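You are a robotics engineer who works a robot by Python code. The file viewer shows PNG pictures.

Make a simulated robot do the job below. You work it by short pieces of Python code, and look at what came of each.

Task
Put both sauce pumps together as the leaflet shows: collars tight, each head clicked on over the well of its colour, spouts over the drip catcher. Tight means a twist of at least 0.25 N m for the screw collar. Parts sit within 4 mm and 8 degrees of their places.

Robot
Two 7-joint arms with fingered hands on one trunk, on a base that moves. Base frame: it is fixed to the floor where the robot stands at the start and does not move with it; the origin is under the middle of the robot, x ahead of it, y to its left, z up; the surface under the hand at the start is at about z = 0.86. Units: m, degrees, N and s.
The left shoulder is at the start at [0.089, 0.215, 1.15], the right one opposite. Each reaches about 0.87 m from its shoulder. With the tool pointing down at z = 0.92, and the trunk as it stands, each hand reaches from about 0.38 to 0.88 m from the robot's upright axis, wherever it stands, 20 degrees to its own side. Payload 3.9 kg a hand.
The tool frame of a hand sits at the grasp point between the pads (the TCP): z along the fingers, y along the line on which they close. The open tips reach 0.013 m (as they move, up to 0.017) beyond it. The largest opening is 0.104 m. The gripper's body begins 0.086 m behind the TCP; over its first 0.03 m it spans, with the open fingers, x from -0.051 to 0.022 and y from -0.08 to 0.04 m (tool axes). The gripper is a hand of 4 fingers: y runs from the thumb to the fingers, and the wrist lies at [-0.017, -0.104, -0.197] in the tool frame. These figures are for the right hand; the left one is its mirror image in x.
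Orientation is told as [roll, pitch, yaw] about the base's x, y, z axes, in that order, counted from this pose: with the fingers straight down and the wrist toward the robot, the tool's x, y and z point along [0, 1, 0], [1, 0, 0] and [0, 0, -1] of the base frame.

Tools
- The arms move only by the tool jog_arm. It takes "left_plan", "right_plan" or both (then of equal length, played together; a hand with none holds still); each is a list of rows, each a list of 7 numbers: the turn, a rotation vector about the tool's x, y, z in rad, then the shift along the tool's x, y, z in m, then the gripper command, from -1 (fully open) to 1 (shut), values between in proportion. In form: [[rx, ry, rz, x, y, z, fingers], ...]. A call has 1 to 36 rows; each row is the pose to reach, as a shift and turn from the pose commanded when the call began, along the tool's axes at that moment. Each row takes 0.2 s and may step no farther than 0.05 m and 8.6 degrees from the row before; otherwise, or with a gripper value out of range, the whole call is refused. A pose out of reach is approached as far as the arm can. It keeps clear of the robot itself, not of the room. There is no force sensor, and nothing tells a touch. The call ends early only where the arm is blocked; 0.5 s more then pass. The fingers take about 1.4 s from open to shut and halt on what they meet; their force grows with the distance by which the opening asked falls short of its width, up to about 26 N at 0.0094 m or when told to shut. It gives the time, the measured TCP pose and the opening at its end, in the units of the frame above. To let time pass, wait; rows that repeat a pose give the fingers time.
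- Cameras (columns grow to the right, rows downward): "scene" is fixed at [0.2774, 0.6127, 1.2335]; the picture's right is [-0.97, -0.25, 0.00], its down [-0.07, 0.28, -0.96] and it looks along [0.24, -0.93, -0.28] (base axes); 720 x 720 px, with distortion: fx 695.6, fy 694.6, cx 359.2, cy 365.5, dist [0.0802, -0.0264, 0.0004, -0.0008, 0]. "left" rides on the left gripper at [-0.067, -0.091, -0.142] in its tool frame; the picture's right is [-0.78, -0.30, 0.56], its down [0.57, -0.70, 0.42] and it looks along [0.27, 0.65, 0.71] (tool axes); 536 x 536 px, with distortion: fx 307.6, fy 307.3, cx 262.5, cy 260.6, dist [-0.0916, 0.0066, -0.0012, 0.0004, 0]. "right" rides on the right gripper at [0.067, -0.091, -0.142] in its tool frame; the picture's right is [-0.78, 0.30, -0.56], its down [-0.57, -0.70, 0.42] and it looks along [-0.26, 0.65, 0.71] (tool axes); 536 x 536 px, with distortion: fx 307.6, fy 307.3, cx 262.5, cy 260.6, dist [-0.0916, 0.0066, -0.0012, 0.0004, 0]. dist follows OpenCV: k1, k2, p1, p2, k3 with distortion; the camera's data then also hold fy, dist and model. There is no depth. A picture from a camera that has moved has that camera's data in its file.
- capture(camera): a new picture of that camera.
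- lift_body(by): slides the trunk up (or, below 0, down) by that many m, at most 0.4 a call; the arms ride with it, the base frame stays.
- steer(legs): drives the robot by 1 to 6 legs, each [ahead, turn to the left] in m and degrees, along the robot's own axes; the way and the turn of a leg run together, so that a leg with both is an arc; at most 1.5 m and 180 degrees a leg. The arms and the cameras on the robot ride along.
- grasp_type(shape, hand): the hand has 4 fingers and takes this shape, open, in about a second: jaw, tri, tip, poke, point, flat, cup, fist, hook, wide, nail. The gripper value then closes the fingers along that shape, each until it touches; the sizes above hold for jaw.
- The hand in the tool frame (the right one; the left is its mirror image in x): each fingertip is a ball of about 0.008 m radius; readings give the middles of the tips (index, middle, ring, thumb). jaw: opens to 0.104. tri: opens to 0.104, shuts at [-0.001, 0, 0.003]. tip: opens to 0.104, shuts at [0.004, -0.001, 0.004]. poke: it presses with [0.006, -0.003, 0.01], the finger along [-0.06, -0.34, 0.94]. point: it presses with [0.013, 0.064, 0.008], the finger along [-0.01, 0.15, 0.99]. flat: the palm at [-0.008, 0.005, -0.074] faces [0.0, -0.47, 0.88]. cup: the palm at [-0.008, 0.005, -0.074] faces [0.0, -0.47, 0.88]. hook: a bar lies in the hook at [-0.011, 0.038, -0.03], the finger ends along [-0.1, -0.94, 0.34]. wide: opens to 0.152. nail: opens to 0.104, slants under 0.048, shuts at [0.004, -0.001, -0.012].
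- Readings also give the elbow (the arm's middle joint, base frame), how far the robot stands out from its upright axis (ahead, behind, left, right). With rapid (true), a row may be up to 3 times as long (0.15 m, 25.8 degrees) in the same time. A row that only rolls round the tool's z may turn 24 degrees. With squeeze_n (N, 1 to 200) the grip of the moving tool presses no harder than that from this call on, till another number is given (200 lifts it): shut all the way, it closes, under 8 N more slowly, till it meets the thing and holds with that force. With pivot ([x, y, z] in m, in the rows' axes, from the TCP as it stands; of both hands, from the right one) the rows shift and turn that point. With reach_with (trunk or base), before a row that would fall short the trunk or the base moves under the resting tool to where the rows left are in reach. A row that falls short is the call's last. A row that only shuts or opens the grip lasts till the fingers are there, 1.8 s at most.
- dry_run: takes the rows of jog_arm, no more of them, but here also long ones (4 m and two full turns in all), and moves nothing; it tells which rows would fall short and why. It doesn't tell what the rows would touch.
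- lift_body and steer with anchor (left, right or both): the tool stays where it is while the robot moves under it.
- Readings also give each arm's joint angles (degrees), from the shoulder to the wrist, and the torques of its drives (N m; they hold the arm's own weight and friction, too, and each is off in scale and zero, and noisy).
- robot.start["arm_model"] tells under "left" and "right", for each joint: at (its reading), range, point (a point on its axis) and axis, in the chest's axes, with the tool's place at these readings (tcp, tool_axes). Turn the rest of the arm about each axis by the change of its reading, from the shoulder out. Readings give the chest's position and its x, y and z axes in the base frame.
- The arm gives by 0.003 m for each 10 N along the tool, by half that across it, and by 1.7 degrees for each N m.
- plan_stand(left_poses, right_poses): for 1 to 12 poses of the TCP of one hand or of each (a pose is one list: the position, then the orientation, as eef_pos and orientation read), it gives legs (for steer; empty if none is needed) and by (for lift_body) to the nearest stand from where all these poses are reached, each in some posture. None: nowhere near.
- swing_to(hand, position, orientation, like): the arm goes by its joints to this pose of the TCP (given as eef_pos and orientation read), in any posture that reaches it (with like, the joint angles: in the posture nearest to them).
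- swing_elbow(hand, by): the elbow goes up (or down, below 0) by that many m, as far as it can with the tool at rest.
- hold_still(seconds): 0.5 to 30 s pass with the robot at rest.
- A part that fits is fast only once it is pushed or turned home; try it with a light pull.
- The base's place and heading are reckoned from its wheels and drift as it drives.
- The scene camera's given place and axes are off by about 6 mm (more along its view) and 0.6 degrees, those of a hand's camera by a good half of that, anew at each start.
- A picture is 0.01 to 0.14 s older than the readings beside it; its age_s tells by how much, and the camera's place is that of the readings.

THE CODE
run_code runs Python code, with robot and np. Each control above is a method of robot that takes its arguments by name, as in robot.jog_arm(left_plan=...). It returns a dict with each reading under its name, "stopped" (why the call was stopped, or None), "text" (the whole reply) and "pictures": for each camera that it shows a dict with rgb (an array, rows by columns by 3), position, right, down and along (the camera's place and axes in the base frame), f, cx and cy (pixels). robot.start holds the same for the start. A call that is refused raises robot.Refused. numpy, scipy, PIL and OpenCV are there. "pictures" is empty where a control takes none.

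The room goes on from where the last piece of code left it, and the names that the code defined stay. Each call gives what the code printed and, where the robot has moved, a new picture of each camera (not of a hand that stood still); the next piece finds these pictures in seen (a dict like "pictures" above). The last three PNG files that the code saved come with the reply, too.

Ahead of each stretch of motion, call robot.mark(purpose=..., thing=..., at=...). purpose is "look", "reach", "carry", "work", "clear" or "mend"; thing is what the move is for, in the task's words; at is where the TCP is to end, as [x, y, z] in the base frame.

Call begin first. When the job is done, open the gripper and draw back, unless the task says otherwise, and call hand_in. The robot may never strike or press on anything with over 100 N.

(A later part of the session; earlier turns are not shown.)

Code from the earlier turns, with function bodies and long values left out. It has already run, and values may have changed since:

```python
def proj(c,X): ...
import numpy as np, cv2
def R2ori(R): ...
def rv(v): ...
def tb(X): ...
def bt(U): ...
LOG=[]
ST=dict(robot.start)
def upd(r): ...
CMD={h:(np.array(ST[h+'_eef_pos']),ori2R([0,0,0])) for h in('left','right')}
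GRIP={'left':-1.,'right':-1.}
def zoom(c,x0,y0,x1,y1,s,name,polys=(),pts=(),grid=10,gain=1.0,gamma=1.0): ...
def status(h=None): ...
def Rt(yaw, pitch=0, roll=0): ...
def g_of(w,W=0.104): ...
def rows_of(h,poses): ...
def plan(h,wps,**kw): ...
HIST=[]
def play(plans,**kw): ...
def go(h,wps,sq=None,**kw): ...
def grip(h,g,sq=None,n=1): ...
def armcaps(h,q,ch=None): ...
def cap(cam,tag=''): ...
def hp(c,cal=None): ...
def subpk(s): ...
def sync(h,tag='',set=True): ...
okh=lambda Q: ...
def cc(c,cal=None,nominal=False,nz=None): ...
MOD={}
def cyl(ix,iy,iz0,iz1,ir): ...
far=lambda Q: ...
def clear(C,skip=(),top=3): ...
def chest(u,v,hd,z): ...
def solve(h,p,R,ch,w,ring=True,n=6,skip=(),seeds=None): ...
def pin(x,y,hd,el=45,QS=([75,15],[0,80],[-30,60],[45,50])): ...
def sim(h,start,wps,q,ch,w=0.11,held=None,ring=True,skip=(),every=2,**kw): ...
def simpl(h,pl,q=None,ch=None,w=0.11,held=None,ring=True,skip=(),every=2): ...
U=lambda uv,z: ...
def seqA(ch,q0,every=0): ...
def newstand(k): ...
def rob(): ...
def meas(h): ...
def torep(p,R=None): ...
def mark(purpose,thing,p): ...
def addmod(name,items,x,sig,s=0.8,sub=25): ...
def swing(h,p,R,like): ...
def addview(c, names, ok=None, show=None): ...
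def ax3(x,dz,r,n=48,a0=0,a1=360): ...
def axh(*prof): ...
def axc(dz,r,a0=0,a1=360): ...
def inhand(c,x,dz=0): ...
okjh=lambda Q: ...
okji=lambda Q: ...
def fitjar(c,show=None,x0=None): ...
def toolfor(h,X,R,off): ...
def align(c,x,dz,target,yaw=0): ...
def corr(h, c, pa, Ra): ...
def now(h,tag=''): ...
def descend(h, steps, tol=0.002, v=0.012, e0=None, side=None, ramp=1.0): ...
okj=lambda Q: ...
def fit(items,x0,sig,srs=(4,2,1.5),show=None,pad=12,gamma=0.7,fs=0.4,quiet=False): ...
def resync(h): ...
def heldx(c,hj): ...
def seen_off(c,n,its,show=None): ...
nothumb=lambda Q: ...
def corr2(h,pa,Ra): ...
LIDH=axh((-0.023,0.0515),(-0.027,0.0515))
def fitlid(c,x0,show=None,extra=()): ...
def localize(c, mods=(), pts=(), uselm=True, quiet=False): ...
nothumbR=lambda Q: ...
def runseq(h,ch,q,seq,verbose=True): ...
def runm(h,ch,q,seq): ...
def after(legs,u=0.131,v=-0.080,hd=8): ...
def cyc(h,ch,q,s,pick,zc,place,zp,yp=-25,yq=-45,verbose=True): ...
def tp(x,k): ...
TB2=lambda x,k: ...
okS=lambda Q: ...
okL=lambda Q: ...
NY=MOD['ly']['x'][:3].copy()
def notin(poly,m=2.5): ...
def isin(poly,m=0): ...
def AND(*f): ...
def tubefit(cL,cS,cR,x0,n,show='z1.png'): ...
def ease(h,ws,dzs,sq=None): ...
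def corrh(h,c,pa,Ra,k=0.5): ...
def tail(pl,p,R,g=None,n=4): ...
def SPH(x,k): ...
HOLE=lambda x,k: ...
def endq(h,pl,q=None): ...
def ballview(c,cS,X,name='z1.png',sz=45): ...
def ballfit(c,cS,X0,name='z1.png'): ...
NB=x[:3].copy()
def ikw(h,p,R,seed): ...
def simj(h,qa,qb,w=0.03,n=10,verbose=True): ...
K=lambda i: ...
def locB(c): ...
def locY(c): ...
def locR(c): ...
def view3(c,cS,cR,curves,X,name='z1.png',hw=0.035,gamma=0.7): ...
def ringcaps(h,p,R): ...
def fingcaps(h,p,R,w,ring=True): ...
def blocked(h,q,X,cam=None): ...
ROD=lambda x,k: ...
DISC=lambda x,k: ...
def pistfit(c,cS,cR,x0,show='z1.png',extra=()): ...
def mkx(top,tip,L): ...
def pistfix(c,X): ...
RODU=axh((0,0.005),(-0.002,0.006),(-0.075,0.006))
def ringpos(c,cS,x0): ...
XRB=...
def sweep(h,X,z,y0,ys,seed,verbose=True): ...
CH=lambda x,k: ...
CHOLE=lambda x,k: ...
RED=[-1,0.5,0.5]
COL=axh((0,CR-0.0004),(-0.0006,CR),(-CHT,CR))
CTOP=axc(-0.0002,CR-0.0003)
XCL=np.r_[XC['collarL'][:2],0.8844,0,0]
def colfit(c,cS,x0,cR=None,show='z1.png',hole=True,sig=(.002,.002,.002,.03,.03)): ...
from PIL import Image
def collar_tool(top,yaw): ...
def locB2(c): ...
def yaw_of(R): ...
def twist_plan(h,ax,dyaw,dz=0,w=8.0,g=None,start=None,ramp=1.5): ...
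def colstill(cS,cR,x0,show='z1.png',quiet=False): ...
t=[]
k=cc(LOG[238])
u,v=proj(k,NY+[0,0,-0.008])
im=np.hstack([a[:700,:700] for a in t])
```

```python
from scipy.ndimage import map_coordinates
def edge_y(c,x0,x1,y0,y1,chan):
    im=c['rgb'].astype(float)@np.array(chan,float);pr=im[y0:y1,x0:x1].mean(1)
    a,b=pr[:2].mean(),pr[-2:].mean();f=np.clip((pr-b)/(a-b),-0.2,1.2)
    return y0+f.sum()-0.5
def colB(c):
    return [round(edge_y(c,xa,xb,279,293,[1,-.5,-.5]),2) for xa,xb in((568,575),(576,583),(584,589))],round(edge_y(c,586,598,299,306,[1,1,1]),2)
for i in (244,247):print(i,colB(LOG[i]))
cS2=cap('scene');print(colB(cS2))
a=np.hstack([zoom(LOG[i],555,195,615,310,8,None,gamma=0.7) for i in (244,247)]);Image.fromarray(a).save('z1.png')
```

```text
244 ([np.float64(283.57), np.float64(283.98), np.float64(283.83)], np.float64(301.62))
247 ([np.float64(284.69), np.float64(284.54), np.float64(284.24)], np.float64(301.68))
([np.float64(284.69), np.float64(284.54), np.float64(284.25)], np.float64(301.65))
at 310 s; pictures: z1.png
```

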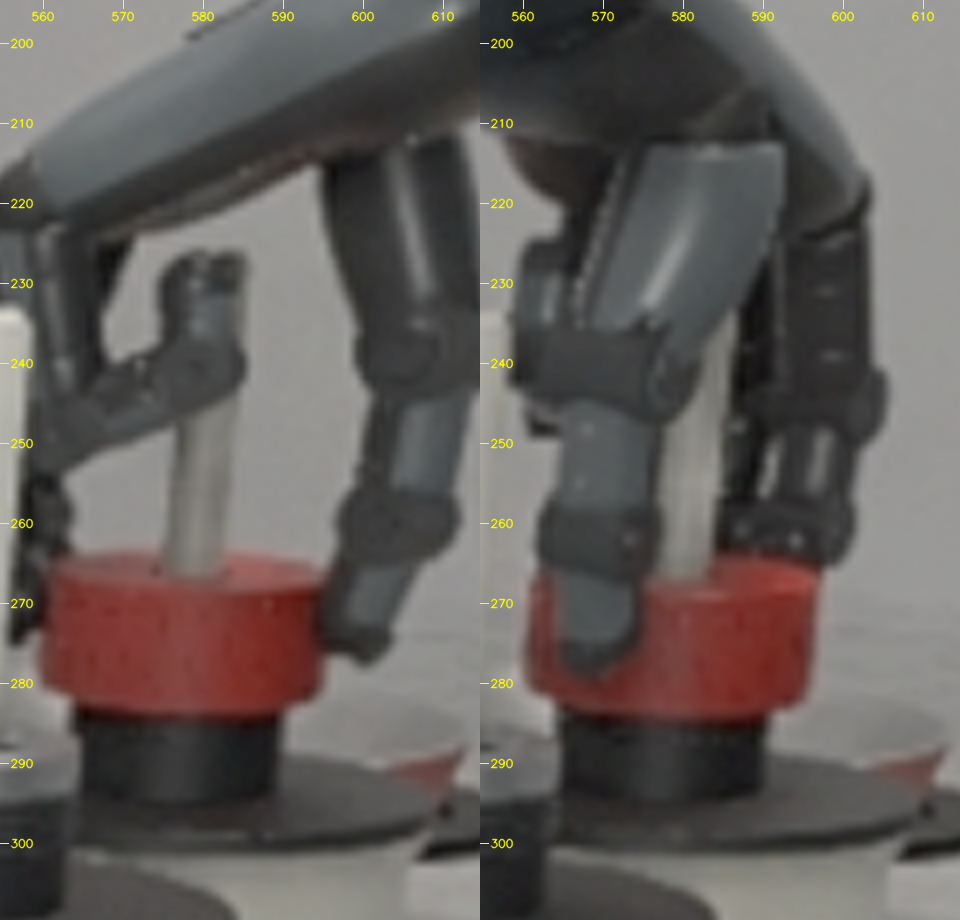

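```python
XBc=np.r_[NB[:2],1.03]
print('collarL',tb(XCL[:3]))
for z in (0.96,1.05,1.15):
  for yaw in (20,-10):
    for seed in ([-8,-8,10,130,6,-88,-20],[10,20,-20,100,10,-70,10],[30,50,-50,100,40,-60,0]):
        p=np.r_[XCL[:2],z];q,e=ikw('left',p,Rt(yaw),np.array(seed,float))
        print(z,yaw,np.round(q),round(e,4),blocked('left',q,XBc),clear(armcaps('left',q)+fingcaps('left',p,Rt(yaw),0.08,False),top=1))
# right approach
pB=np.r_[NB[:2],1.152]
wps=[(bt([0.15,-0.58,1.15]),Rt(35)),(pB,Rt(78))]
pl=plan('right',wps,v=0.04,blend=0.06)
q,st=simpl('right',pl,w=0.08,ring=False,every=2)
q2,st2=sim('right',st,[(np.r_[NB[:2],1.05],Rt(78))],q,rob(),w=0.08,ring=False,every=0,skip=('rodB','tubeB','lidB'))
q3,st3_=sim('right',st2,[(np.r_[NB[:2],1.05],Rt(y)) for y in (20,-40,-102)],q2,rob(),w=0.06,ring=False,every=4,skip=('rodB','tubeB','lidB','jarB'))
```

```text
collarL [0.4809 0.1393 0.8844]
0.96 20 [  8.  -7.  30.  96. -19. -63.  14.] 0.0 [(-0.045, 'fore'), (0.098, 'cross')] [(0.089, 'fing', 'leaflet')]
0.96 20 [ -4.  19.   6.  98.  -4. -66.  41.] 0.0 [(-0.033, 'fore'), (0.075, 'cross')] [(0.089, 'fing', 'leaflet')]
0.96 20 [ -7.  51. -17. 101.  11. -61.  71.] 0.0001 [(-0.035, 'fore'), (0.024, 'elbow')] [(0.089, 'fing', 'leaflet')]
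0.96 -10 [  5.   2.  29.  98.  11. -68. -18.] 0.0002 [(-0.045, 'fore'), (0.114, 'elbow')] [(0.082, 'fing', 'leaflet')]
0.96 -10 [ -8.  30.   6. 100.  25. -57.  10.] 0.0 [(-0.042, 'fore'), (0.083, 'elbow')] [(0.082, 'fing', 'leaflet')]
0.96 -10 [ -9.  64. -20. 101.  31. -39.  44.] 0.0 [(-0.002, 'fore'), (0.036, 'elbow')] [(0.082, 'fing', 'leaflet')]
1.05 20 [ 11.  -4.  28. 107. -17. -78.  12.] 0.0 [(-0.002, 'fore'), (0.103, 'elbow')] [(0.13, 'fing', 'leaflet')]
1.05 20 [ -2.  22.   9. 110.   0. -80.  37.] 0.0 [(-0.017, 'fore'), (0.078, 'elbow')] [(0.13, 'fing', 'leaflet')]
1.05 20 [ -8.  61. -11. 113.  21. -71.  71.] 0.0001 [(0.025, 'fore'), (0.026, 'elbow')] [(0.13, 'fing', 'leaflet')]
1.05 -10 [  8.   5.  30. 109.  10. -82. -15.] 0.0001 [(-0.011, 'fore'), (0.085, 'elbow')] [(0.126, 'fing', 'leaflet')]
1.05 -10 [ -6.  31.  12. 111.  28. -72.  10.] 0.0 [(-0.012, 'fore'), (0.063, 'elbow')] [(0.126, 'fing', 'leaflet')]
1.05 -10 [-14.  75. -10. 112.  41. -45.  46.] 0.0 [(0.068, 'fore'), (0.08, 'elbow')] [(0.126, 'fing', 'leaflet')]
1.15 20 [ 18.   2.  27. 114. -16. -95.  11.] 0.0 [(0.017, 'fore'), (0.046, 'elbow')] [(0.178, 'fing', 'leaflet')]
1.15 20 [  6.  25.  13. 117.   4. -96.  34.] 0.0001 [(0.001, 'fore'), (0.026, 'elbow')] [(0.178, 'fing', 'leaflet')]
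1.15 20 [ -8.  70.  -0. 121.  35. -80.  70.] 0.0001 [(0.059, 'elbow'), (0.074, 'fore')] [(0.178, 'fing', 'leaflet')]
1.15 -10 [ 16.  10.  31. 115.  11. -98. -12.] 0.0 [(0.005, 'fore'), (0.029, 'elbow')] [(0.176, 'fing', 'leaflet')]
1.15 -10 [  1.  34.  19. 118.  31. -88.  10.] 0.0 [(0.005, 'fore'), (0.02, 'elbow')] [(0.176, 'fing', 'leaflet')]
1.15 -10 [-23.  84.   9. 120.  56. -52.  43.] 0.0 [(0.132, 'elbow'), (0.141, 'fore')] [(0.176, 'fing', 'leaflet')]
   [-0.032 -0.622  1.103] [-63.  52.  40. 141.  80. -52. -24.] 0.0029 [-0.44 -0.47  1.35] [(0.361, 'fing', 'lidB'), (0.364, 'fing', 'lidB')]
   [ 0.034 -0.606  1.12 ] [-53.  64.  36. 138.  85. -54. -24.] 0.0001 [-0.39 -0.53  1.35] [(0.303, 'fing', 'lidB'), (0.305, 'fing', 'lidB')]
   [ 0.11  -0.589  1.139] [-34.  80.  24. 131.  96. -54. -28.] 0.0 [-0.32 -0.6   1.37] [(0.241, 'fing', 'lidB'), (0.244, 'fing', 'lidB')]
   [ 0.185 -0.567  1.149] [  4.  88.  -9. 121. 106. -55. -36.] 0.0 [-0.23 -0.63  1.39] [(0.176, 'fing', 'rodB'), (0.179, 'fing', 'rodB')]
   [ 0.26  -0.541  1.151] [ 30.  71. -26. 109. 101. -69. -42.] 0.0001 [-0.14 -0.64  1.33] [(0.102, 'fing', 'rodB'), (0.114, 'fing', 'rodB')]
   [ 0.335 -0.514  1.151] [ 47.  55. -35.  90.  99. -79. -53.] 0.0001 [-0.04 -0.61  1.32] [(0.04, 'fing', 'rodB'), (0.06, 'fing', 'rodB')]
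   [ 0.401 -0.491  1.152] [ 61.  40. -40.  65.  98. -87. -67.] 0.0 [ 0.04 -0.56  1.33] [(0.037, 'fing', 'rodB'), (0.041, 'fing', 'rodB')]
   [ 0.41  -0.488  1.152] [ 63.  37. -41.  61.  98. -88. -70.] 0.0001 [ 0.06 -0.55  1.34] [(0.04, 'thumbtip', 'rodB'), (0.042, 'fing', 'rodB')]
worst (0.029, 'fing', 'rodB', 11) emax 0.0029 q [ 63.  37. -41.  61.  98. -88. -70.]
worst (0.033, 'fing', 'jarB', 4) emax 0.0001 q [ 60.  30. -44.  49.  95. -81. -81.]
   [ 0.41  -0.488  1.05 ] [ 59.  31. -44.  51.  95. -80. -78.] 0.0001 [ 0.06 -0.53  1.3 ] [(0.049, 'fing', 'lidY'), (0.053, 'fing', 'lidY')]
   [ 0.41  -0.488  1.05 ] [ 49.  40. -44.  73.  86. -63. -45.] 0.0001 [ 0.01 -0.56  1.28] [(0.05, 'fing', 'lidY'), (0.056, 'fing', 'jarY')]
   [ 0.41  -0.488  1.05 ] [ 42.  45. -47.  88.  63. -52.  -3.] 0.0001 [-0.03 -0.58  1.27] [(0.062, 'fing', 'lidY'), (0.068, 'fing', 'jarY')]
   [ 0.41  -0.488  1.05 ] [ 38.  42. -47.  93.  35. -59.  36.] 0.0 [-0.04 -0.56  1.24] [(0.079, 'fing', 'lidY'), (0.082, 'thumbtip', 'lidY')]
   [ 0.41  -0.488  1.05 ] [ 37.  34. -47.  91.  17. -74.  64.] 0.0 [-0.02 -0.54  1.22] [(0.066, 'thumbtip', 'lidY'), (0.071, 'thumbtip', 'jarY')]
   [ 0.41  -0.488  1.05 ] [ 40.  24. -46.  82.   8. -91.  86.] 0.0 [ 0.01 -0.5   1.21] [(0.054, 'thumbtip', 'lidY'), (0.059, 'thumbtip', 'jarY')]
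   [ 0.41  -0.488  1.05 ] [  46.   14.  -43.   67.    6. -104.  106.] 0.0 [ 0.05 -0.45  1.22] [(0.05, 'fore', 'rodY'), (0.05, 'thumbtip', 'lidY')]
   [ 0.41  -0.488  1.05 ] [  50.    9.  -41.   57.    7. -108.  116.] 0.0002 [ 0.07 -0.43  1.24] [(0.048, 'fore', 'rodY'), (0.049, 'cross', 'rodY')]
worst (0.048, 'fing', 'lidY', 2) emax 0.0002 q [  50.    9.  -41.   57.    7. -108.  116.]
at 310 s; pictures: none, as the robot has not moved
```

```python
pl0,Rl0=CMD['left']
pLw=bt([0.45,-0.12,1.17]);RLw=Rt(-60)
gO=g_of(0.070)
L1=[(pl0+[0,0,0.003],Rl0,gO)]
saved=(CMD['left'],GRIP['left'])
CMD['left']=(L1[-1][0],Rl0);GRIP['left']=gO
plL=plan('left',[(np.r_[pl0[:2],1.165],Rl0),(bt([0.425,-0.38,1.18]),Rt(-85)),(pLw,RLw)],v=0.04,blend=0.03)
CMD['left'],GRIP['left']=saved
q,st=simpl('left',plL,w=0.07,ring=False,every=2)
print(blocked('left',q,XBc),len(plL))
wps=[(bt([0.15,-0.58,1.15]),Rt(35),g_of(0.07)),(pB+[0,0,0.012],Rt(78),g_of(0.074))]
plR=tail(plan('right',wps,v=0.04,blend=0.06),pB,Rt(78),n=3)
print(len(plR))
r=robot.dry_run(right_plan=rows_of('right',plR));print(r['text'][:600])
```

```text
[ 0.41  -0.491  1.058] [ 79.   5. -77.  38. 104. -46. -36.] 0.0001 [ 0.24 -0.11  1.35] [(-0.008, 'palm', 'rodB'), (0.014, 'ring', 'rodB')]
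   [ 0.41  -0.491  1.124] [ 85.  13. -78.  51. 104. -48. -28.] 0.0 [ 0.26 -0.09  1.39] [(0.022, 'thumbtip', 'rodB'), (0.03, 'fing', 'rodB')]
   [ 0.414 -0.457  1.17 ] [ 87.  25. -80.  68. 103. -47. -17.] 0.0 [ 0.29 -0.04  1.42] [(0.038, 'fing', 'rodB'), (0.039, 'fing', 'rodB')]
   [ 0.424 -0.383  1.178] [ 87.  42. -85.  88.  98. -42.  -4.] 0.0 [0.3  0.04 1.44] [(0.047, 'thumbtip', 'rodY'), (0.069, 'fing', 'rodB')]
   [ 0.432 -0.308  1.177] [ 86.  56. -88. 102.  91. -38.   7.] 0.0 [0.29 0.11 1.46] [(0.047, 'fing', 'rodY'), (0.057, 'fing', 'rodY')]
   [ 0.439 -0.233  1.174] [ 85.  70. -91. 112.  86. -36.  14.] 0.0 [0.27 0.18 1.47] [(0.082, 'fing', 'rodY'), (0.097, 'fing', 'rodY')]
   [ 0.446 -0.158  1.171] [ 82.  82. -92. 119.  83. -34.  17.] 0.0 [0.24 0.23 1.47] [(0.149, 'fing', 'rodY'), (0.16, 'fing', 'rodY')]
   [ 0.45 -0.12  1.17] [ 81.  88. -93. 122.  82. -33.  17.] 0.0001 [0.22 0.25 1.48] [(0.186, 'fing', 'rodY'), (0.193, 'fing', 'rodY')]
worst (-0.008, 'palm', 'rodB', 0) emax 0.0002 q [ 81.  88. -93. 122.  82. -33.  17.]
[(0.214, 'fore'), (0.215, 'cross')] 15
17
right hand would fall short: row 13, 14, 15, 16, 17 (row 13: the arm would meet the other arm; short by 0.016 m and 3.0 degrees; the last pose is in reach with the trunk moved by 0.05 m; with reach_with the robot looks for a place from which the rows are in reach)
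right fingertips at the last pose, as now bent (base frame): [[0.234, -0.56, 1.149], [0.251, -0.571, 1.149], [0.243, -0.62, 1.207], [0.2, -0.632, 1.15]]
at 310 s; pictures: scene
```

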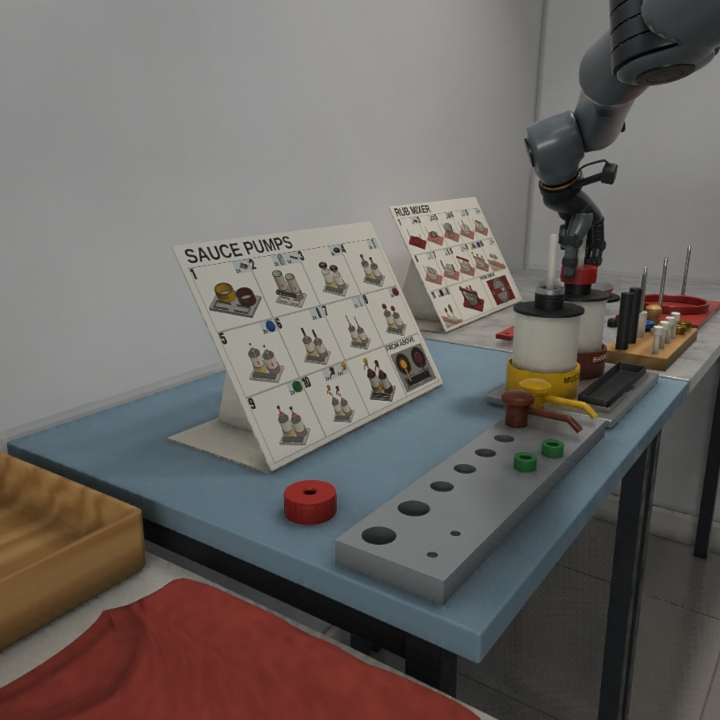

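```python
CMD['left']=(L1[-1][0],Rl0);GRIP['left']=gO
plL=plan('left',[(np.r_[pl0[:2],1.175],Rl0)],v=0.04)
CMD['left'],GRIP['left']=saved
qa,_=simpl('left',plL,w=0.07,ring=False,every=0)
for yaw,seed in ((-50,[20,15,-10,110,10,-90,0]),(-40,[15,20,0,115,20,-90,0])):
    pLw=bt([0.45,-0.12,1.17]);RLw=Rt(yaw)
    qb,e=ikw('left',pLw,RLw,np.array(seed,float));print(np.round(qb),e,blocked('left',qb,XBc))
    simj('left',qa,qb,w=0.07)
```

```text
worst (-0.009, 'palm', 'rodB', 0) emax 0.0001 q [ 89.  16. -77.  55. 105. -51. -24.]
[ 20.  15.  -1. 117.  29. -99.  -9.] 5.718253231107746e-06 [(0.005, 'elbow'), (0.013, 'fore')]
   [ 0.41  -0.491  1.175] [  -0.    0. -116.] [(0.051, 'thumbtip', 'rodB')]
   [ 0.37  -0.489  1.157] [  -3.    0. -120.] [(0.048, 'thumbtip', 'rodB')]
   [ 0.342 -0.483  1.151] [  -6.   -0. -122.] [(0.065, 'thumbtip', 'rodB')]
   [ 0.328 -0.474  1.155] [  -6.   -2. -123.] [(0.077, 'fing', 'rodB')]
   [ 0.328 -0.458  1.164] [  -6.   -3. -122.] [(0.076, 'fing', 'rodB')]
   [ 0.341 -0.434  1.174] [  -5.   -5. -118.] [(0.07, 'fing', 'rodB')]
   [ 0.365 -0.398  1.182] [  -4.   -5. -113.] [(0.055, 'thumbtip', 'rodY')]
   [ 0.393 -0.35   1.186] [  -3.   -6. -105.] [(0.062, 'thumbtip', 'rodY')]
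   [ 0.421 -0.286  1.184] [ -2.  -5. -95.] [(0.059, 'fing', 'rodY')]
   [ 0.442 -0.209  1.178] [ -1.  -3. -83.] [(0.108, 'fing', 'rodY')]
   [ 0.45 -0.12  1.17] [  0.  -0. -71.] [(0.19, 'fing', 'rodY')]
(0.048, 'thumbtip', 'rodB')
[ 19.  16.  -4. 119.  23. -97.   2.] 9.829106405384736e-05 [(0.006, 'elbow'), (0.014, 'fore')]
   [ 0.41  -0.491  1.175] [  -0.    0. -116.] [(0.051, 'thumbtip', 'rodB')]
   [ 0.372 -0.487  1.154] [  -4.    1. -119.] [(0.047, 'fing', 'rodB')]
   [ 0.345 -0.48   1.146] [  -6.    1. -120.] [(0.059, 'fing', 'rodB')]
   [ 0.332 -0.469  1.147] [  -7.   -0. -120.] [(0.067, 'fing', 'rodB')]
   [ 0.332 -0.453  1.153] [  -6.   -1. -118.] [(0.064, 'fing', 'rodB')]
   [ 0.345 -0.429  1.162] [  -6.   -3. -114.] [(0.057, 'fing', 'rodB')]
   [ 0.367 -0.394  1.17 ] [  -5.   -3. -107.] [(0.047, 'thumbtip', 'rodY')]
   [ 0.394 -0.346  1.175] [ -4.  -4. -98.] [(0.051, 'fing', 'rodY')]
   [ 0.421 -0.284  1.176] [ -3.  -3. -87.] [(0.052, 'fing', 'rodY')]
   [ 0.442 -0.208  1.174] [ -2.  -2. -75.] [(0.11, 'fing', 'rodY')]
   [ 0.45 -0.12  1.17] [  0.  -0. -61.] [(0.196, 'fing', 'rodY')]
(0.047, 'fing', 'rodB')
at 310 s; pictures: none, as the robot has not moved
```

```python
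pLw=bt([0.45,-0.14,1.19]);RLw=Rt(-50)
qb,e=ikw('left',pLw,RLw,np.array([28,30,-22,115,35,-80,5.]));print(np.round(qb),e,blocked('left',qb,XBc))
simj('left',qa,qb,w=0.07,verbose=False)
if blocked('left',qb,XBc)[0][0]>0.025:
    mark('clear','red collar',pLw)
    play({'left':L1})
    go('left',[(np.r_[pl0[:2],1.175],Rl0)],v=0.04)
    swing('left',pLw,RLw,qb)
    status('left')
```

```text
[ 23.  35. -12. 119.  43. -89.   8.] 0.0001641974140104892 [(-0.024, 'elbow'), (-0.009, 'fore')]
(0.033, 'fing', 'rodB')
at 310 s; pictures: none, as the robot has not moved
```

```python
for P in ([0.45,-0.14,1.19],[0.45,-0.18,1.22],[0.45,-0.12,1.25]):
  for yaw in (-50,-20):
    for seed in ([25,-5,10,115,10,-100,-10],[20,15,0,117,29,-99,-9],[40,50,-45,115,55,-65,15],[55,65,-65,115,65,-50,15]):
        q,e=ikw('left',bt(P),Rt(yaw),np.array(seed,float));C=armcaps('left',q)
        print(P,yaw,np.round(q),round(e,4),np.round(tb(C[1][1]),2),blocked('left',q,XBc))
```

```text
[0.45, -0.14, 1.19] -50 [  27.   -2.    6.  114.   14. -106.  -19.] 0.0 [ 0.14 -0.01  1.16] [(0.042, 'elbow'), (0.051, 'fore')]
[0.45, -0.14, 1.19] -50 [  24.   14.   -2.  117.   28. -101.   -6.] 0.0 [0.16 0.06 1.16] [(-0.004, 'elbow'), (0.01, 'fore')]
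[0.45, -0.14, 1.19] -50 [ 32.  65. -31. 121.  60. -67.  24.] 0.0 [0.21 0.24 1.31] [(0.097, 'elbow'), (0.098, 'upper')]
[0.45, -0.14, 1.19] -50 [ 52.  81. -56. 123.  67. -51.  32.] 0.0 [0.22 0.26 1.41] [(0.188, 'upper'), (0.189, 'elbow')]
[0.45, -0.14, 1.19] -20 [  24.   -7.   -1.  115.  -11. -101.    4.] 0.0 [ 0.11 -0.03  1.15] [(0.076, 'elbow'), (0.079, 'fore')]
[0.45, -0.14, 1.19] -20 [  23.   10.  -10.  117.    3. -101.   19.] 0.0001 [0.14 0.05 1.15] [(0.019, 'elbow'), (0.031, 'fore')]
[0.45, -0.14, 1.19] -20 [ 33.  59. -35. 124.  38. -83.  57.] 0.0001 [0.22 0.22 1.29] [(0.075, 'elbow'), (0.076, 'upper')]
[0.45, -0.14, 1.19] -20 [ 51.  75. -57. 126.  47. -70.  70.] 0.0001 [0.23 0.24 1.38] [(0.17, 'elbow'), (0.17, 'upper')]
[0.45, -0.18, 1.22] -50 [  33.   -3.    3.  111.   12. -107.  -14.] 0.0002 [ 0.15 -0.03  1.17] [(0.04, 'elbow'), (0.055, 'fore')]
[0.45, -0.18, 1.22] -50 [  30.   12.   -6.  114.   26. -103.   -1.] 0.0001 [0.18 0.04 1.18] [(-0.007, 'elbow'), (0.008, 'fore')]
[0.45, -0.18, 1.22] -50 [ 40.  60. -33. 119.  59. -73.  27.] 0.0 [0.24 0.21 1.31] [(0.107, 'elbow'), (0.107, 'upper')]
[0.45, -0.18, 1.22] -50 [ 58.  75. -56. 121.  68. -57.  35.] 0.0 [0.24 0.23 1.4 ] [(0.191, 'upper'), (0.193, 'elbow')]
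[0.45, -0.18, 1.22] -20 [  31.   -8.   -4.  111.  -13. -104.    9.] 0.0001 [ 0.13 -0.05  1.17] [(0.069, 'elbow'), (0.082, 'fore')]
[0.45, -0.18, 1.22] -20 [  30.    8.  -13.  114.    2. -105.   23.] 0.0 [0.16 0.02 1.17] [(0.009, 'elbow'), (0.024, 'fore')]
[0.45, -0.18, 1.22] -20 [ 41.  53. -38. 121.  39. -89.  59.] 0.0002 [0.24 0.18 1.29] [(0.091, 'elbow'), (0.091, 'upper')]
[0.45, -0.18, 1.22] -20 [ 57.  68. -57. 123.  49. -76.  71.] 0.0001 [0.26 0.21 1.38] [(0.177, 'upper'), (0.179, 'elbow')]
[0.45, -0.12, 1.25] -50 [  32.   10.    5.  118.   27. -112.   -9.] 0.0002 [0.18 0.03 1.18] [(-0.003, 'elbow'), (0.012, 'fore')]
[0.45, -0.12, 1.25] -50 [  30.   16.    3.  119.   32. -109.   -4.] 0.0002 [0.19 0.06 1.18] [(-0.014, 'elbow'), (0.001, 'fore')]
[0.45, -0.12, 1.25] -50 [ 34.  70. -24. 123.  70. -71.  23.] 0.0001 [0.21 0.25 1.34] [(0.124, 'elbow'), (0.124, 'upper')]
[0.45, -0.12, 1.25] -50 [ 56.  87. -52. 125.  79. -54.  28.] 0.0001 [0.21 0.27 1.44] [(0.214, 'upper'), (0.217, 'elbow')]
[0.45, -0.12, 1.25] -20 [  32.   -3.    2.  117.   -8. -111.    4.] 0.0 [ 0.15 -0.03  1.17] [(0.043, 'elbow'), (0.058, 'fore')]
[0.45, -0.12, 1.25] -20 [  29.   13.   -5.  120.    8. -111.   19.] 0.0002 [0.17 0.04 1.17] [(-0.006, 'elbow'), (0.009, 'fore')]
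[0.45, -0.12, 1.25] -20 [ 36.  64. -28. 127.  48. -87.  56.] 0.0002 [0.22 0.23 1.32] [(0.107, 'elbow'), (0.107, 'upper')]
[0.45, -0.12, 1.25] -20 [ 56.  82. -53. 129.  58. -71.  67.] 0.0 [0.22 0.25 1.42] [(0.202, 'upper'), (0.204, 'elbow')]
at 310 s; pictures: none, as the robot has not moved
```

```python
pLw=bt([0.45,-0.14,1.19]);RLw=Rt(-30)
qb,e=ikw('left',pLw,RLw,np.array([25,-7,2,115,-3,-102,-4.]));print(np.round(qb),e,blocked('left',qb,XBc))
CMD['left']=(L1[-1][0],Rl0);GRIP['left']=gO
plL=plan('left',[(np.r_[pl0[:2],1.185],Rl0)],v=0.04)
CMD['left'],GRIP['left']=saved
qa,_=simpl('left',plL,w=0.07,ring=False,every=0)
simj('left',qa,qb,w=0.07,verbose=True)
mark('clear','red collar',pLw)
play({'left':L1})
c=sync('left','collarB let go',set=False);print(colB(cap('scene')))
go('left',[(np.r_[pl0[:2],1.185],Rl0)],v=0.04)
status('left')
simj('left',np.array(ST['left_joint angles']),qb,w=0.07,verbose=False)
```

```text
[  25.   -6.    2.  115.   -3. -102.   -4.] 5.445464639601747e-05 [(0.068, 'elbow'), (0.073, 'fore')]
worst (-0.008, 'palm', 'rodB', 0) emax 0.0001 q [ 89.  17. -76.  55. 106. -52. -24.]
   [ 0.41  -0.491  1.185] [   0.    0. -116.] [(0.06, 'thumbtip', 'rodB')]
   [ 0.362 -0.5    1.167] [  -1.    1. -121.] [(0.053, 'thumbtip', 'rodB')]
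   [ 0.327 -0.506  1.165] [  -0.    1. -125.] [(0.072, 'thumbtip', 'rodB')]
   [ 0.308 -0.508  1.176] [   1.   -0. -126.] [(0.091, 'thumbtip', 'rodB')]
   [ 0.307 -0.503  1.194] [   3.   -2. -124.] [(0.104, 'thumbtip', 'rodB')]
   [ 0.323 -0.486  1.215] [   5.   -5. -118.] [(0.113, 'thumbtip', 'rodB')]
   [ 0.353 -0.454  1.232] [   6.   -7. -110.] [(0.113, 'fing', 'rodB')]
   [ 0.39  -0.403  1.24 ] [  5.  -8. -98.] [(0.103, 'thumbtip', 'rodY')]
   [ 0.426 -0.332  1.236] [  4.  -8. -84.] [(0.108, 'thumbtip', 'rodY')]
   [ 0.449 -0.243  1.218] [  1.  -5. -68.] [(0.122, 'fing', 'rodY')]
   [ 0.45 -0.14  1.19] [ -0.   0. -51.] [(0.19, 'fing', 'rodY')]
(0.053, 'thumbtip', 'rodB')
left #250 true [ 0.2106 -0.6042  1.0474] tb [ 0.4097 -0.4915  1.0474] ori [   0.16    0.15 -115.63] err [-0.3 -0.3 -1. ] [ 0.07 -0.21 -0.03] w 0.0507
([np.float64(285.16), np.float64(284.41), np.float64(284.24)], np.float64(301.55))
left p [ 0.2118 -0.6046  1.1845] tb [ 0.411  -0.4914  1.1845] ori [0.4, 0.0, -115.5] w 0.0696 err mm [ 0.9 -0.7 -0.5] deg [-0.15 -0.37 -0.05]
   q [89.8, 17.3, -77.2, 56.2, 105.9, -51.3, -23.3] elb [ 0.279 -0.074  1.419] tq [21.08, 4.32, 10.99, -0.66, -0.54, 0.6, 0.11]
   t 312.8 stopped None chest [-0.1755, -0.0551, 1.4006] [-0.1751, -0.056, -41.4]
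(0.053, 'thumbtip', 'rodB')
at 313 s; pictures: scene, left
```

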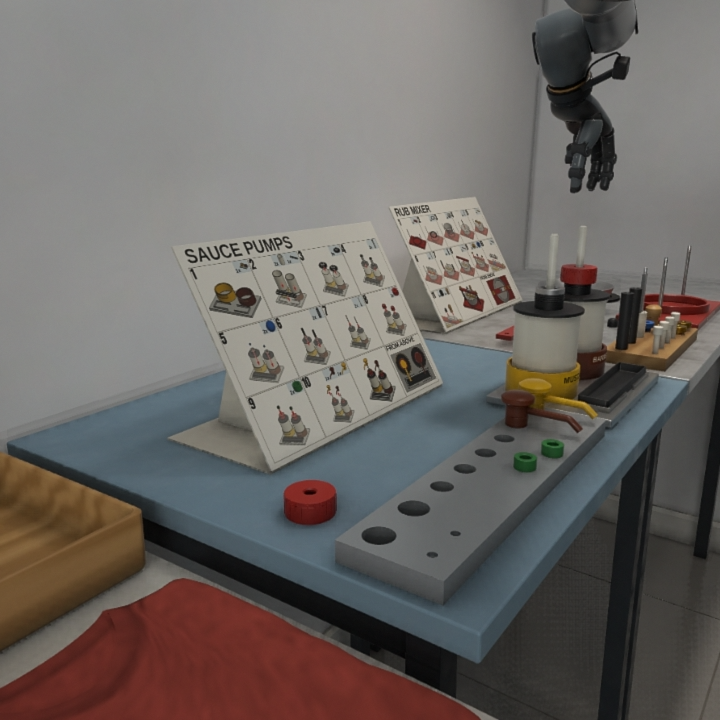

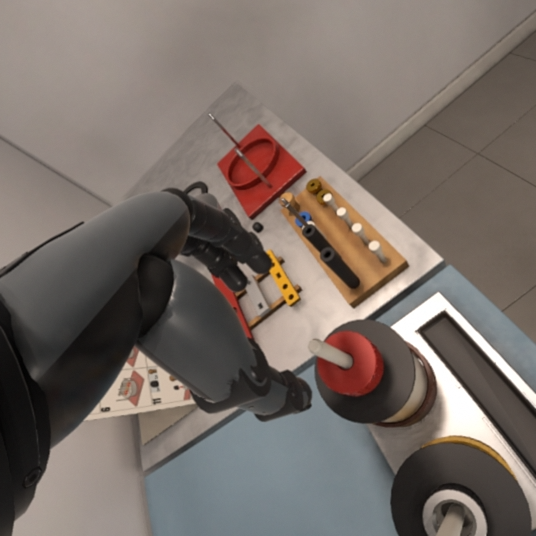

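```python
swing('left',pLw,RLw,qb)
status('left')
mark('reach','red collar',np.r_[NB[:2],1.052])
wps=[(bt([0.15,-0.58,1.15]),Rt(35),g_of(0.07)),(pB+[0,0,0.012],Rt(78),g_of(0.074))]
plR=tail(plan('right',wps,v=0.04,blend=0.06),pB,Rt(78),n=3)
r=robot.dry_run(right_plan=rows_of('right',plR));print(r['text'][:400])
if 'short' not in r['text']:
    play({'right':plR})
    status('right')
    c=sync('right','over collarB',set=False)
```

```text
stopped None
left p [ 0.3726 -0.2896  1.1897] tb [ 0.4507 -0.14    1.1897] ori [-0.1, 0.0, -50.5] w 0.0697 err mm [ 0.7 -0.2 -0.3] deg [-0.04  0.07 -0.05]
   q [23.7, 39.1, -18.8, 122.1, 32.0, -90.4, 32.2] elb [0.19  0.174 1.206] tq [13.95, 3.35, 8.44, 5.53, -1.14, 0.63, 0.1]
   t 315.4 stopped None chest [-0.1743, -0.0566, 1.4024] [-0.1751, -0.056, -41.4]
every row is in reach
right fingertips at the last pose, as now bent (base frame): [[0.234, -0.56, 1.149], [0.251, -0.571, 1.149], [0.243, -0.62, 1.207], [0.2, -0.632, 1.15]]
right p [ 0.2109 -0.6022  1.1535] tb [ 0.4093 -0.4895  1.1535] ori [-0.1, 0.1, 57.4] w 0.0752 err mm [-1.5 -1.2  1.5] deg [-0.11 -0.04 -0.15]
   q [58.2, 30.3, -25.4, 61.2, 83.9, -95.6, -69.6] elb [ 0.067 -0.522  1.307] tq [19.89, 6.46, 5.08, 5.75, -0.14, 0.26, -0.01]
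   t 319.3 stopped None chest [-0.1742, -0.0563, 1.4021] [-0.1751, -0.056, -41.4]
right #252 true [ 0.2105 -0.6011  1.1524] tb [ 0.4085 -0.4886  1.1524] ori [ 0.05  0.09 57.41] err [-1.9 -0.1  0.4] [-0.05  0.09  0.01] w 0.0752
at 319 s; pictures: scene, right, left
```

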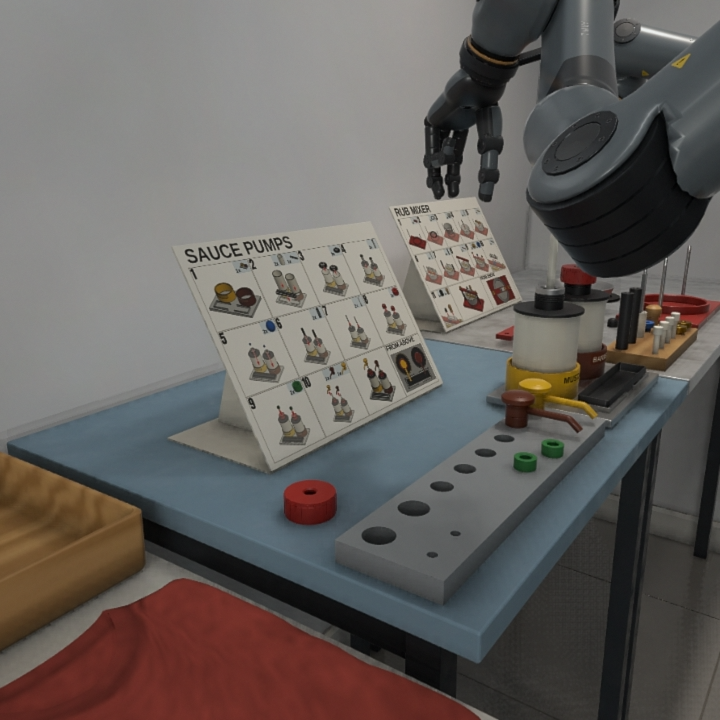

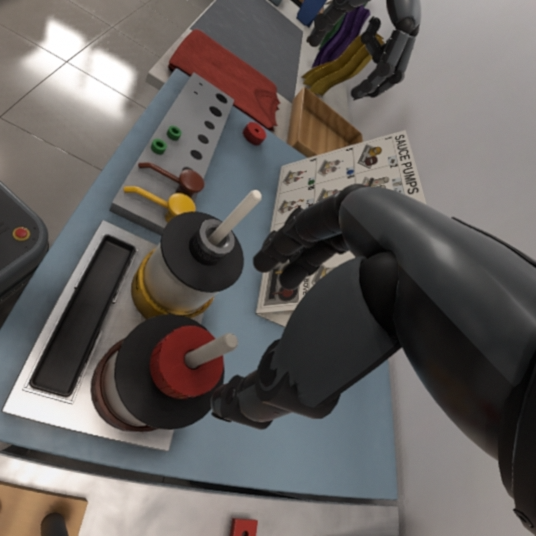

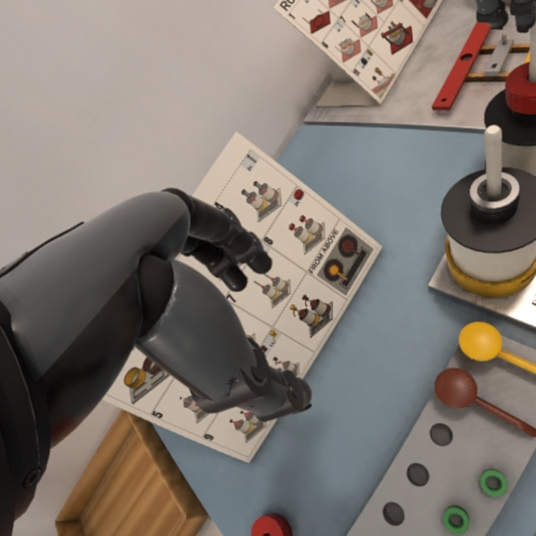

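```python
localize(c,[('lb',LIDH,dict(pol=1,ok=lambda Q:Q[:,0]<205)),('ly',LIDH,dict(pol=1))],uselm=True)
xcB=fit([(c,COL,dict(chan=RED,pol=1,th=5))],np.r_[NB[:2],1.0515,0,0],[.002,.002,1e-6,1e-6,1e-6],show='z1.png')
p,R=hp(c);print(tb(p),tb(xcB[:3]),tb(CMD['right'][0]),np.round(R2ori(R),2))
OFFR=np.array([0.0,-0.0015,0.002])
pa=toolfor('right',xcB[:3],Rt(78),OFFR);pc,Rc=corrh('right',c,pa,Rt(78),0.5);print(tb(pa),tb(pc))
pl=plan('right',[(np.r_[pc[:2],1.13],Rc),(pc+[0,0,0.012],Rc,g_of(0.068))],v=0.03,ramp=1.5)
pl=tail(pl,pc,Rc,n=3)
play({'right':pl});status('right')
c=sync('right','at collarB',set=False)
localize(c,[('lb',LIDH,dict(pol=1,ok=lambda Q:(Q[:,0]<200)|(Q[:,1]>410))),('ly',LIDH,dict(pol=1))],uselm=True)
p,R=hp(c);print('collar in tool',np.round(R.T@(xcB[:3]-p)*1e3,1))
```

```text
loc #252 [ 2.6  3.3 -4.  -0.2 -6.1 -2.2] lm 32 [('lb', 140, 0.32), ('ly', 159, 0.45)]
fit [ 0.2117 -0.6013  1.0515  0.      0.    ] sd [0.1 0.1] [(252, 142, 0.24, 0.23)]
[ 0.4099 -0.4846  1.1485] [ 0.4098 -0.4884  1.0515] [ 0.4103 -0.4878  1.152 ] [-0.26 -0.09 57.28]
[ 0.4101 -0.4869  1.0535] [ 0.4103 -0.4885  1.0553]
right p [ 0.212  -0.6031  1.0559] tb [ 0.4107 -0.49    1.0559] ori [-0.1, 0.1, 57.4] w 0.069 err mm [-0.2 -1.5  0.7] deg [-0.14 -0.17 -0.21]
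   q [55.4, 25.2, -28.2, 50.3, 80.7, -88.1, -79.7] elb [ 0.07  -0.502  1.282] tq [20.91, 5.22, 4.24, 5.84, -0.07, 0.19, -0.05]
   t 321.3 stopped None chest [-0.1742, -0.0564, 1.4021] [-0.1751, -0.056, -41.4]
right #253 true [ 0.2112 -0.6022  1.0546] tb [ 0.4096 -0.4894  1.0546] ori [-0.01  0.04 57.27] err [-0.9 -0.5 -0.6] [-0.07 -0.12 -0.19] w 0.069
  loc #253 [ 1.3  3.  -0.7 -1.6 -2.3 -0. ] lm 52 [('lb', 52, 0.68), ('ly', 134, 0.38)]
collar in tool [-0.4 -2.2  2.5]
at 321 s; pictures: scene, right, z1.png
```

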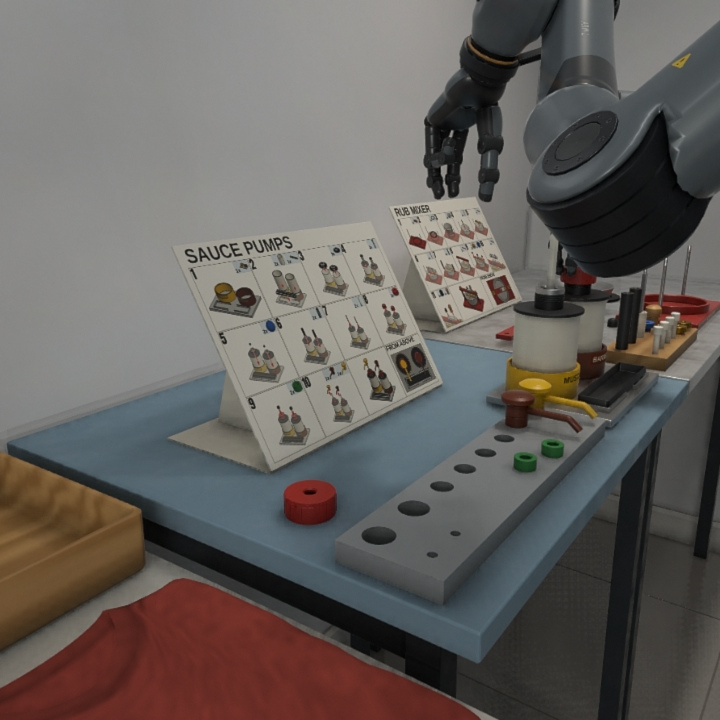

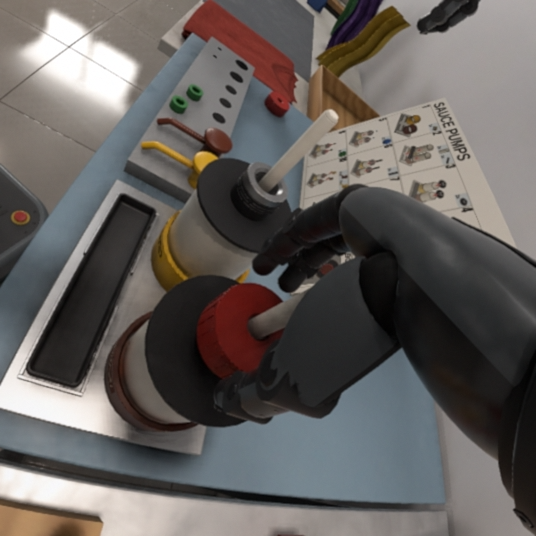

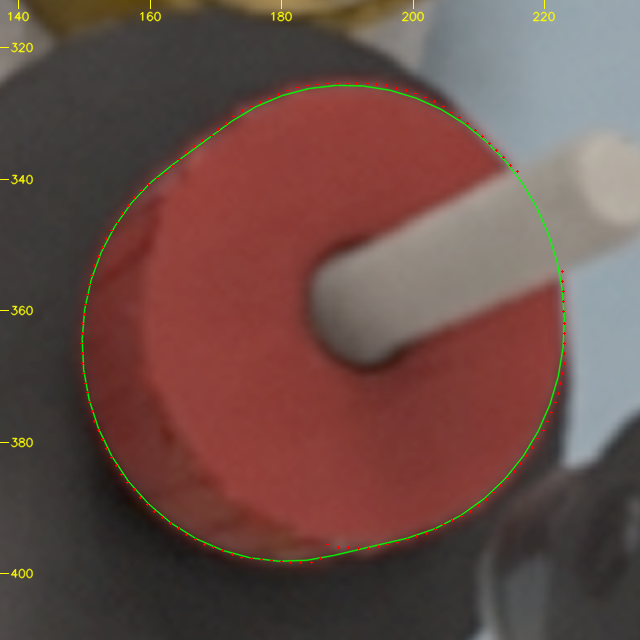

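```python
def colfitR(c,x0,show='z1.png',sig=(.002,.002,.002,1e-6,1e-6),quiet=False):
    its=[(c,COL,dict(chan=RED,pol=1,th=5,ok=lambda Q:(Q[:,0]<240)&(Q[:,1]<372))),(c,CTOP,dict(chan=[1,0,0],pol=1,th=2,ok=lambda Q:(Q[:,0]<232)&(Q[:,1]<350)&(Q[:,1]>305)))]
    return fit(its,x0,list(sig),srs=(4,2,1.5),show=show,quiet=quiet)
x=colfitR(c,xcB);inhand(c,x);print(tb(x[:3]))
cL=cap('left');cS=cap('scene')
view3(c,cS,cL,[(COL,xcB),(RODU,XRB),(LIDH,MOD['lb']['x'])],np.r_[NB[:2],1.045],name='z2.png',hw=0.065)
```

```text
fit [ 0.2099 -0.6027  1.0546  0.      0.    ] sd [0.3 0.2 0.5] [(253, 76, 0.11, 0.04), (253, 31, 0.35, 0.01)]
  in hand: top [ 0.3 -4.3 -0.6] tilt deg (tool x,y) [0.17 0.05] ref [ 0.3 -4.3 -0.6]
[ 0.4086 -0.4903  1.0546]
at 321 s; pictures: z1.png, z2.png
```

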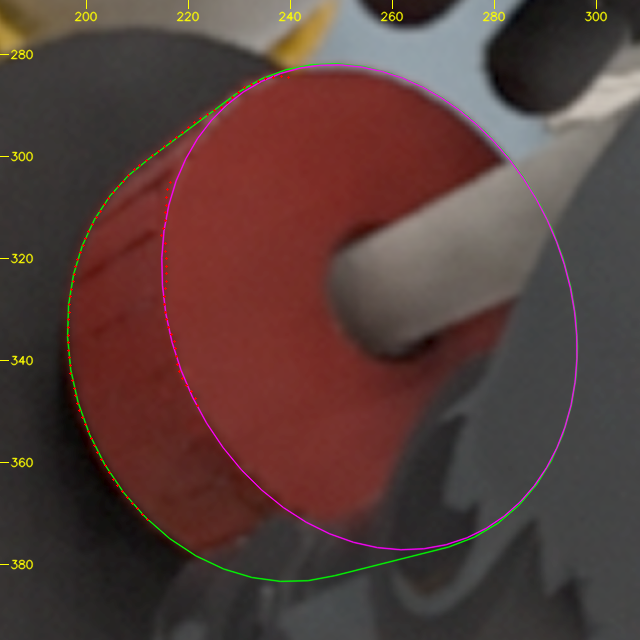

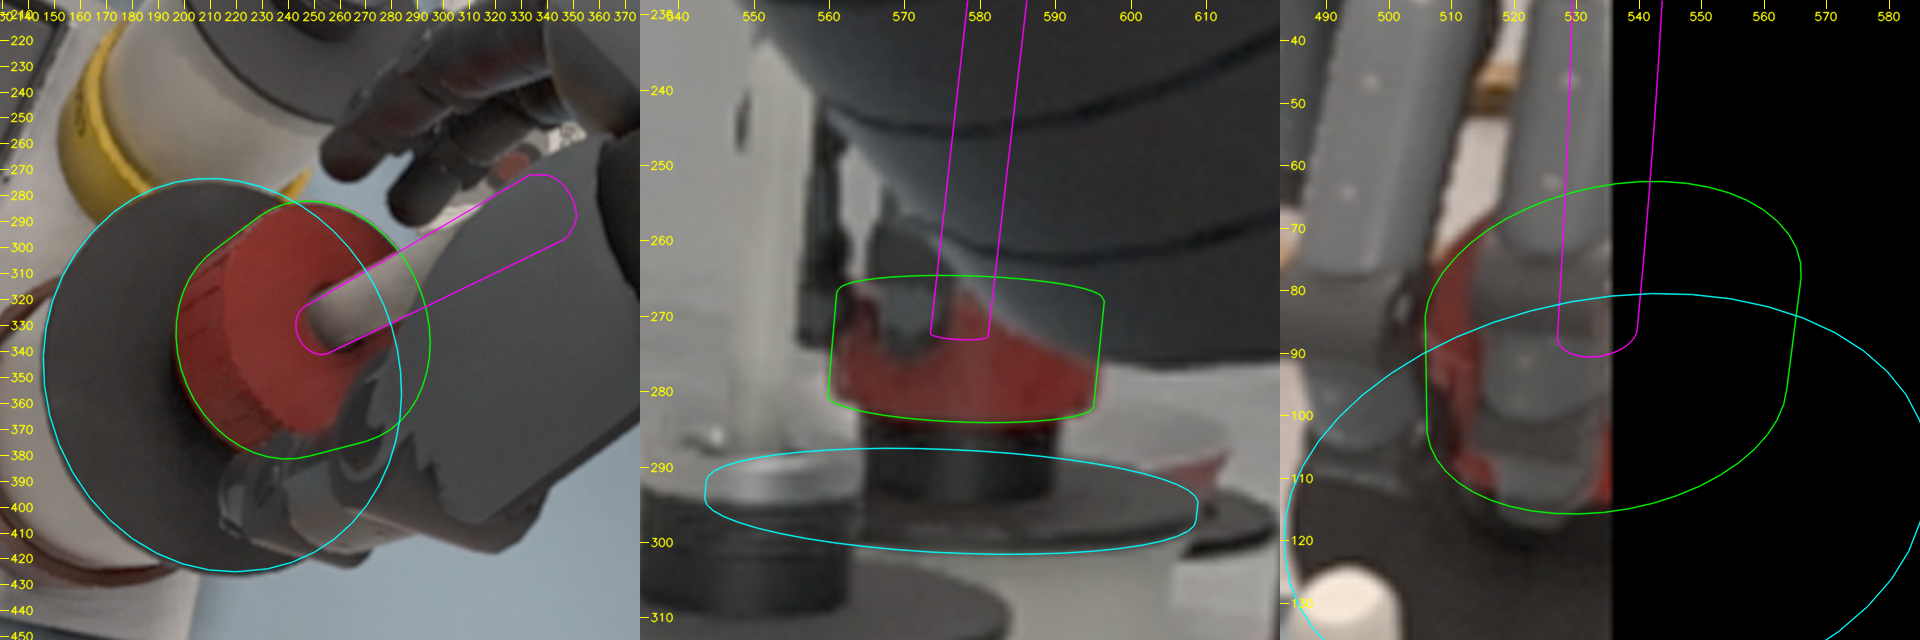

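```python
def rollh(h,off,dcw,w=14.0,g=None,ramp=1.5,**kw):
    # pure roll about the line through tool point off; dcw>0 is clockwise from above
    p,R=CMD[h];g=GRIP[h] if g is None else g;off=np.array([off[0],off[1],0.])
    n=max(1,int(np.ceil(abs(dcw)/w+ramp)));r=min(ramp,n/2);tt=np.linspace(0,n,n*20+1);vel=np.minimum(1,np.minimum(tt,n-tt)/r)+1e-9
    cs=np.r_[0,np.cumsum((vel[1:]+vel[:-1])/2)];cs/=cs[-1];th=np.radians(dcw)*cs[20::20]
    rows=[[0.,0.,float(a),0.,0.,0.,float(g)] for a in th]
    r=upd(robot.jog_arm(**{h+'_plan':rows},pivot=[float(a) for a in off],**kw));HIST.append({k:v for k,v in r.items() if k!='pictures'})
    R2=R@rv([0,0,np.radians(dcw)]);CMD[h]=(p+R@off-R2@off,R2);GRIP[h]=g
    if r['stopped']:print('STOPPED',r['stopped'])
    return r
mark('work','red collar',np.r_[NB[:2],1.046])
cp,cRr=CMD['right']
go('right',[(cp+[0,0,-0.002],None,g_of(0.060))],v=0.01,ramp=0.5)
grip('right',1,sq=8)
status('right')
ca=sync('right','gripped',set=False)
OFF2=np.array([-0.0002,-0.0015,0])
rollh('right',OFF2,178)
status('right')
c=sync('right','stroke2',set=False);cS=cap('scene');print(colB(cS))
Image.fromarray(np.hstack([zoom(k,140,255,310,430,5,None,gamma=0.6) for k in (ca,c)])).save('z1.png')
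```

```text
right p [ 0.2113 -0.6019  1.0537] tb [ 0.4096 -0.4891  1.0537] ori [-0.1, 0.0, 57.4] w 0.0514 err mm [-0.9 -0.3  0.5] deg [-0.06 -0.22 -0.21]
   q [55.6, 25.0, -28.3, 49.8, 80.7, -88.0, -79.9] elb [ 0.075 -0.501  1.282] tq [19.94, 6.13, 4.09, 5.63, -0.35, 0.05, 0.03]
   t 323.0 stopped None chest [-0.1742, -0.0564, 1.4021] [-0.1751, -0.056, -41.4]
right #256 true [ 0.2117 -0.6018  1.0536] tb [ 0.4099 -0.4888  1.0536] ori [ 0.01  0.04 57.38] err [-0.4 -0.1  0.4] [-0.06 -0.11 -0.09] w 0.0514
right p [ 0.2107 -0.6063  1.053 ] tb [ 0.4106 -0.4934  1.053 ] ori [0.1, -0.2, -120.7] w 0.0473 err mm [-0.2 -1.9 -0.2] deg [-0.23 -0.12 -0.31]
   q [47.3, 3.9, -30.3, 56.1, -6.8, -107.1, 108.3] elb [ 0.07  -0.402  1.222] tq [17.63, 1.92, 2.25, 6.63, -1.68, -0.22, -0.01]
   t 326.5 stopped None chest [-0.174, -0.0561, 1.4025] [-0.1751, -0.056, -41.4]
right #257 true [ 0.2095 -0.6049  1.0534] tb [ 0.409  -0.4925  1.0534] ori [   0.07   -0.2  -120.68] err [-1.4 -0.5  0.1] [-0.24 -0.09 -0.15] w 0.0473
([np.float64(284.42), np.float64(284.8), np.float64(284.84)], np.float64(301.77))
at 327 s; pictures: scene, right, z1.png
```

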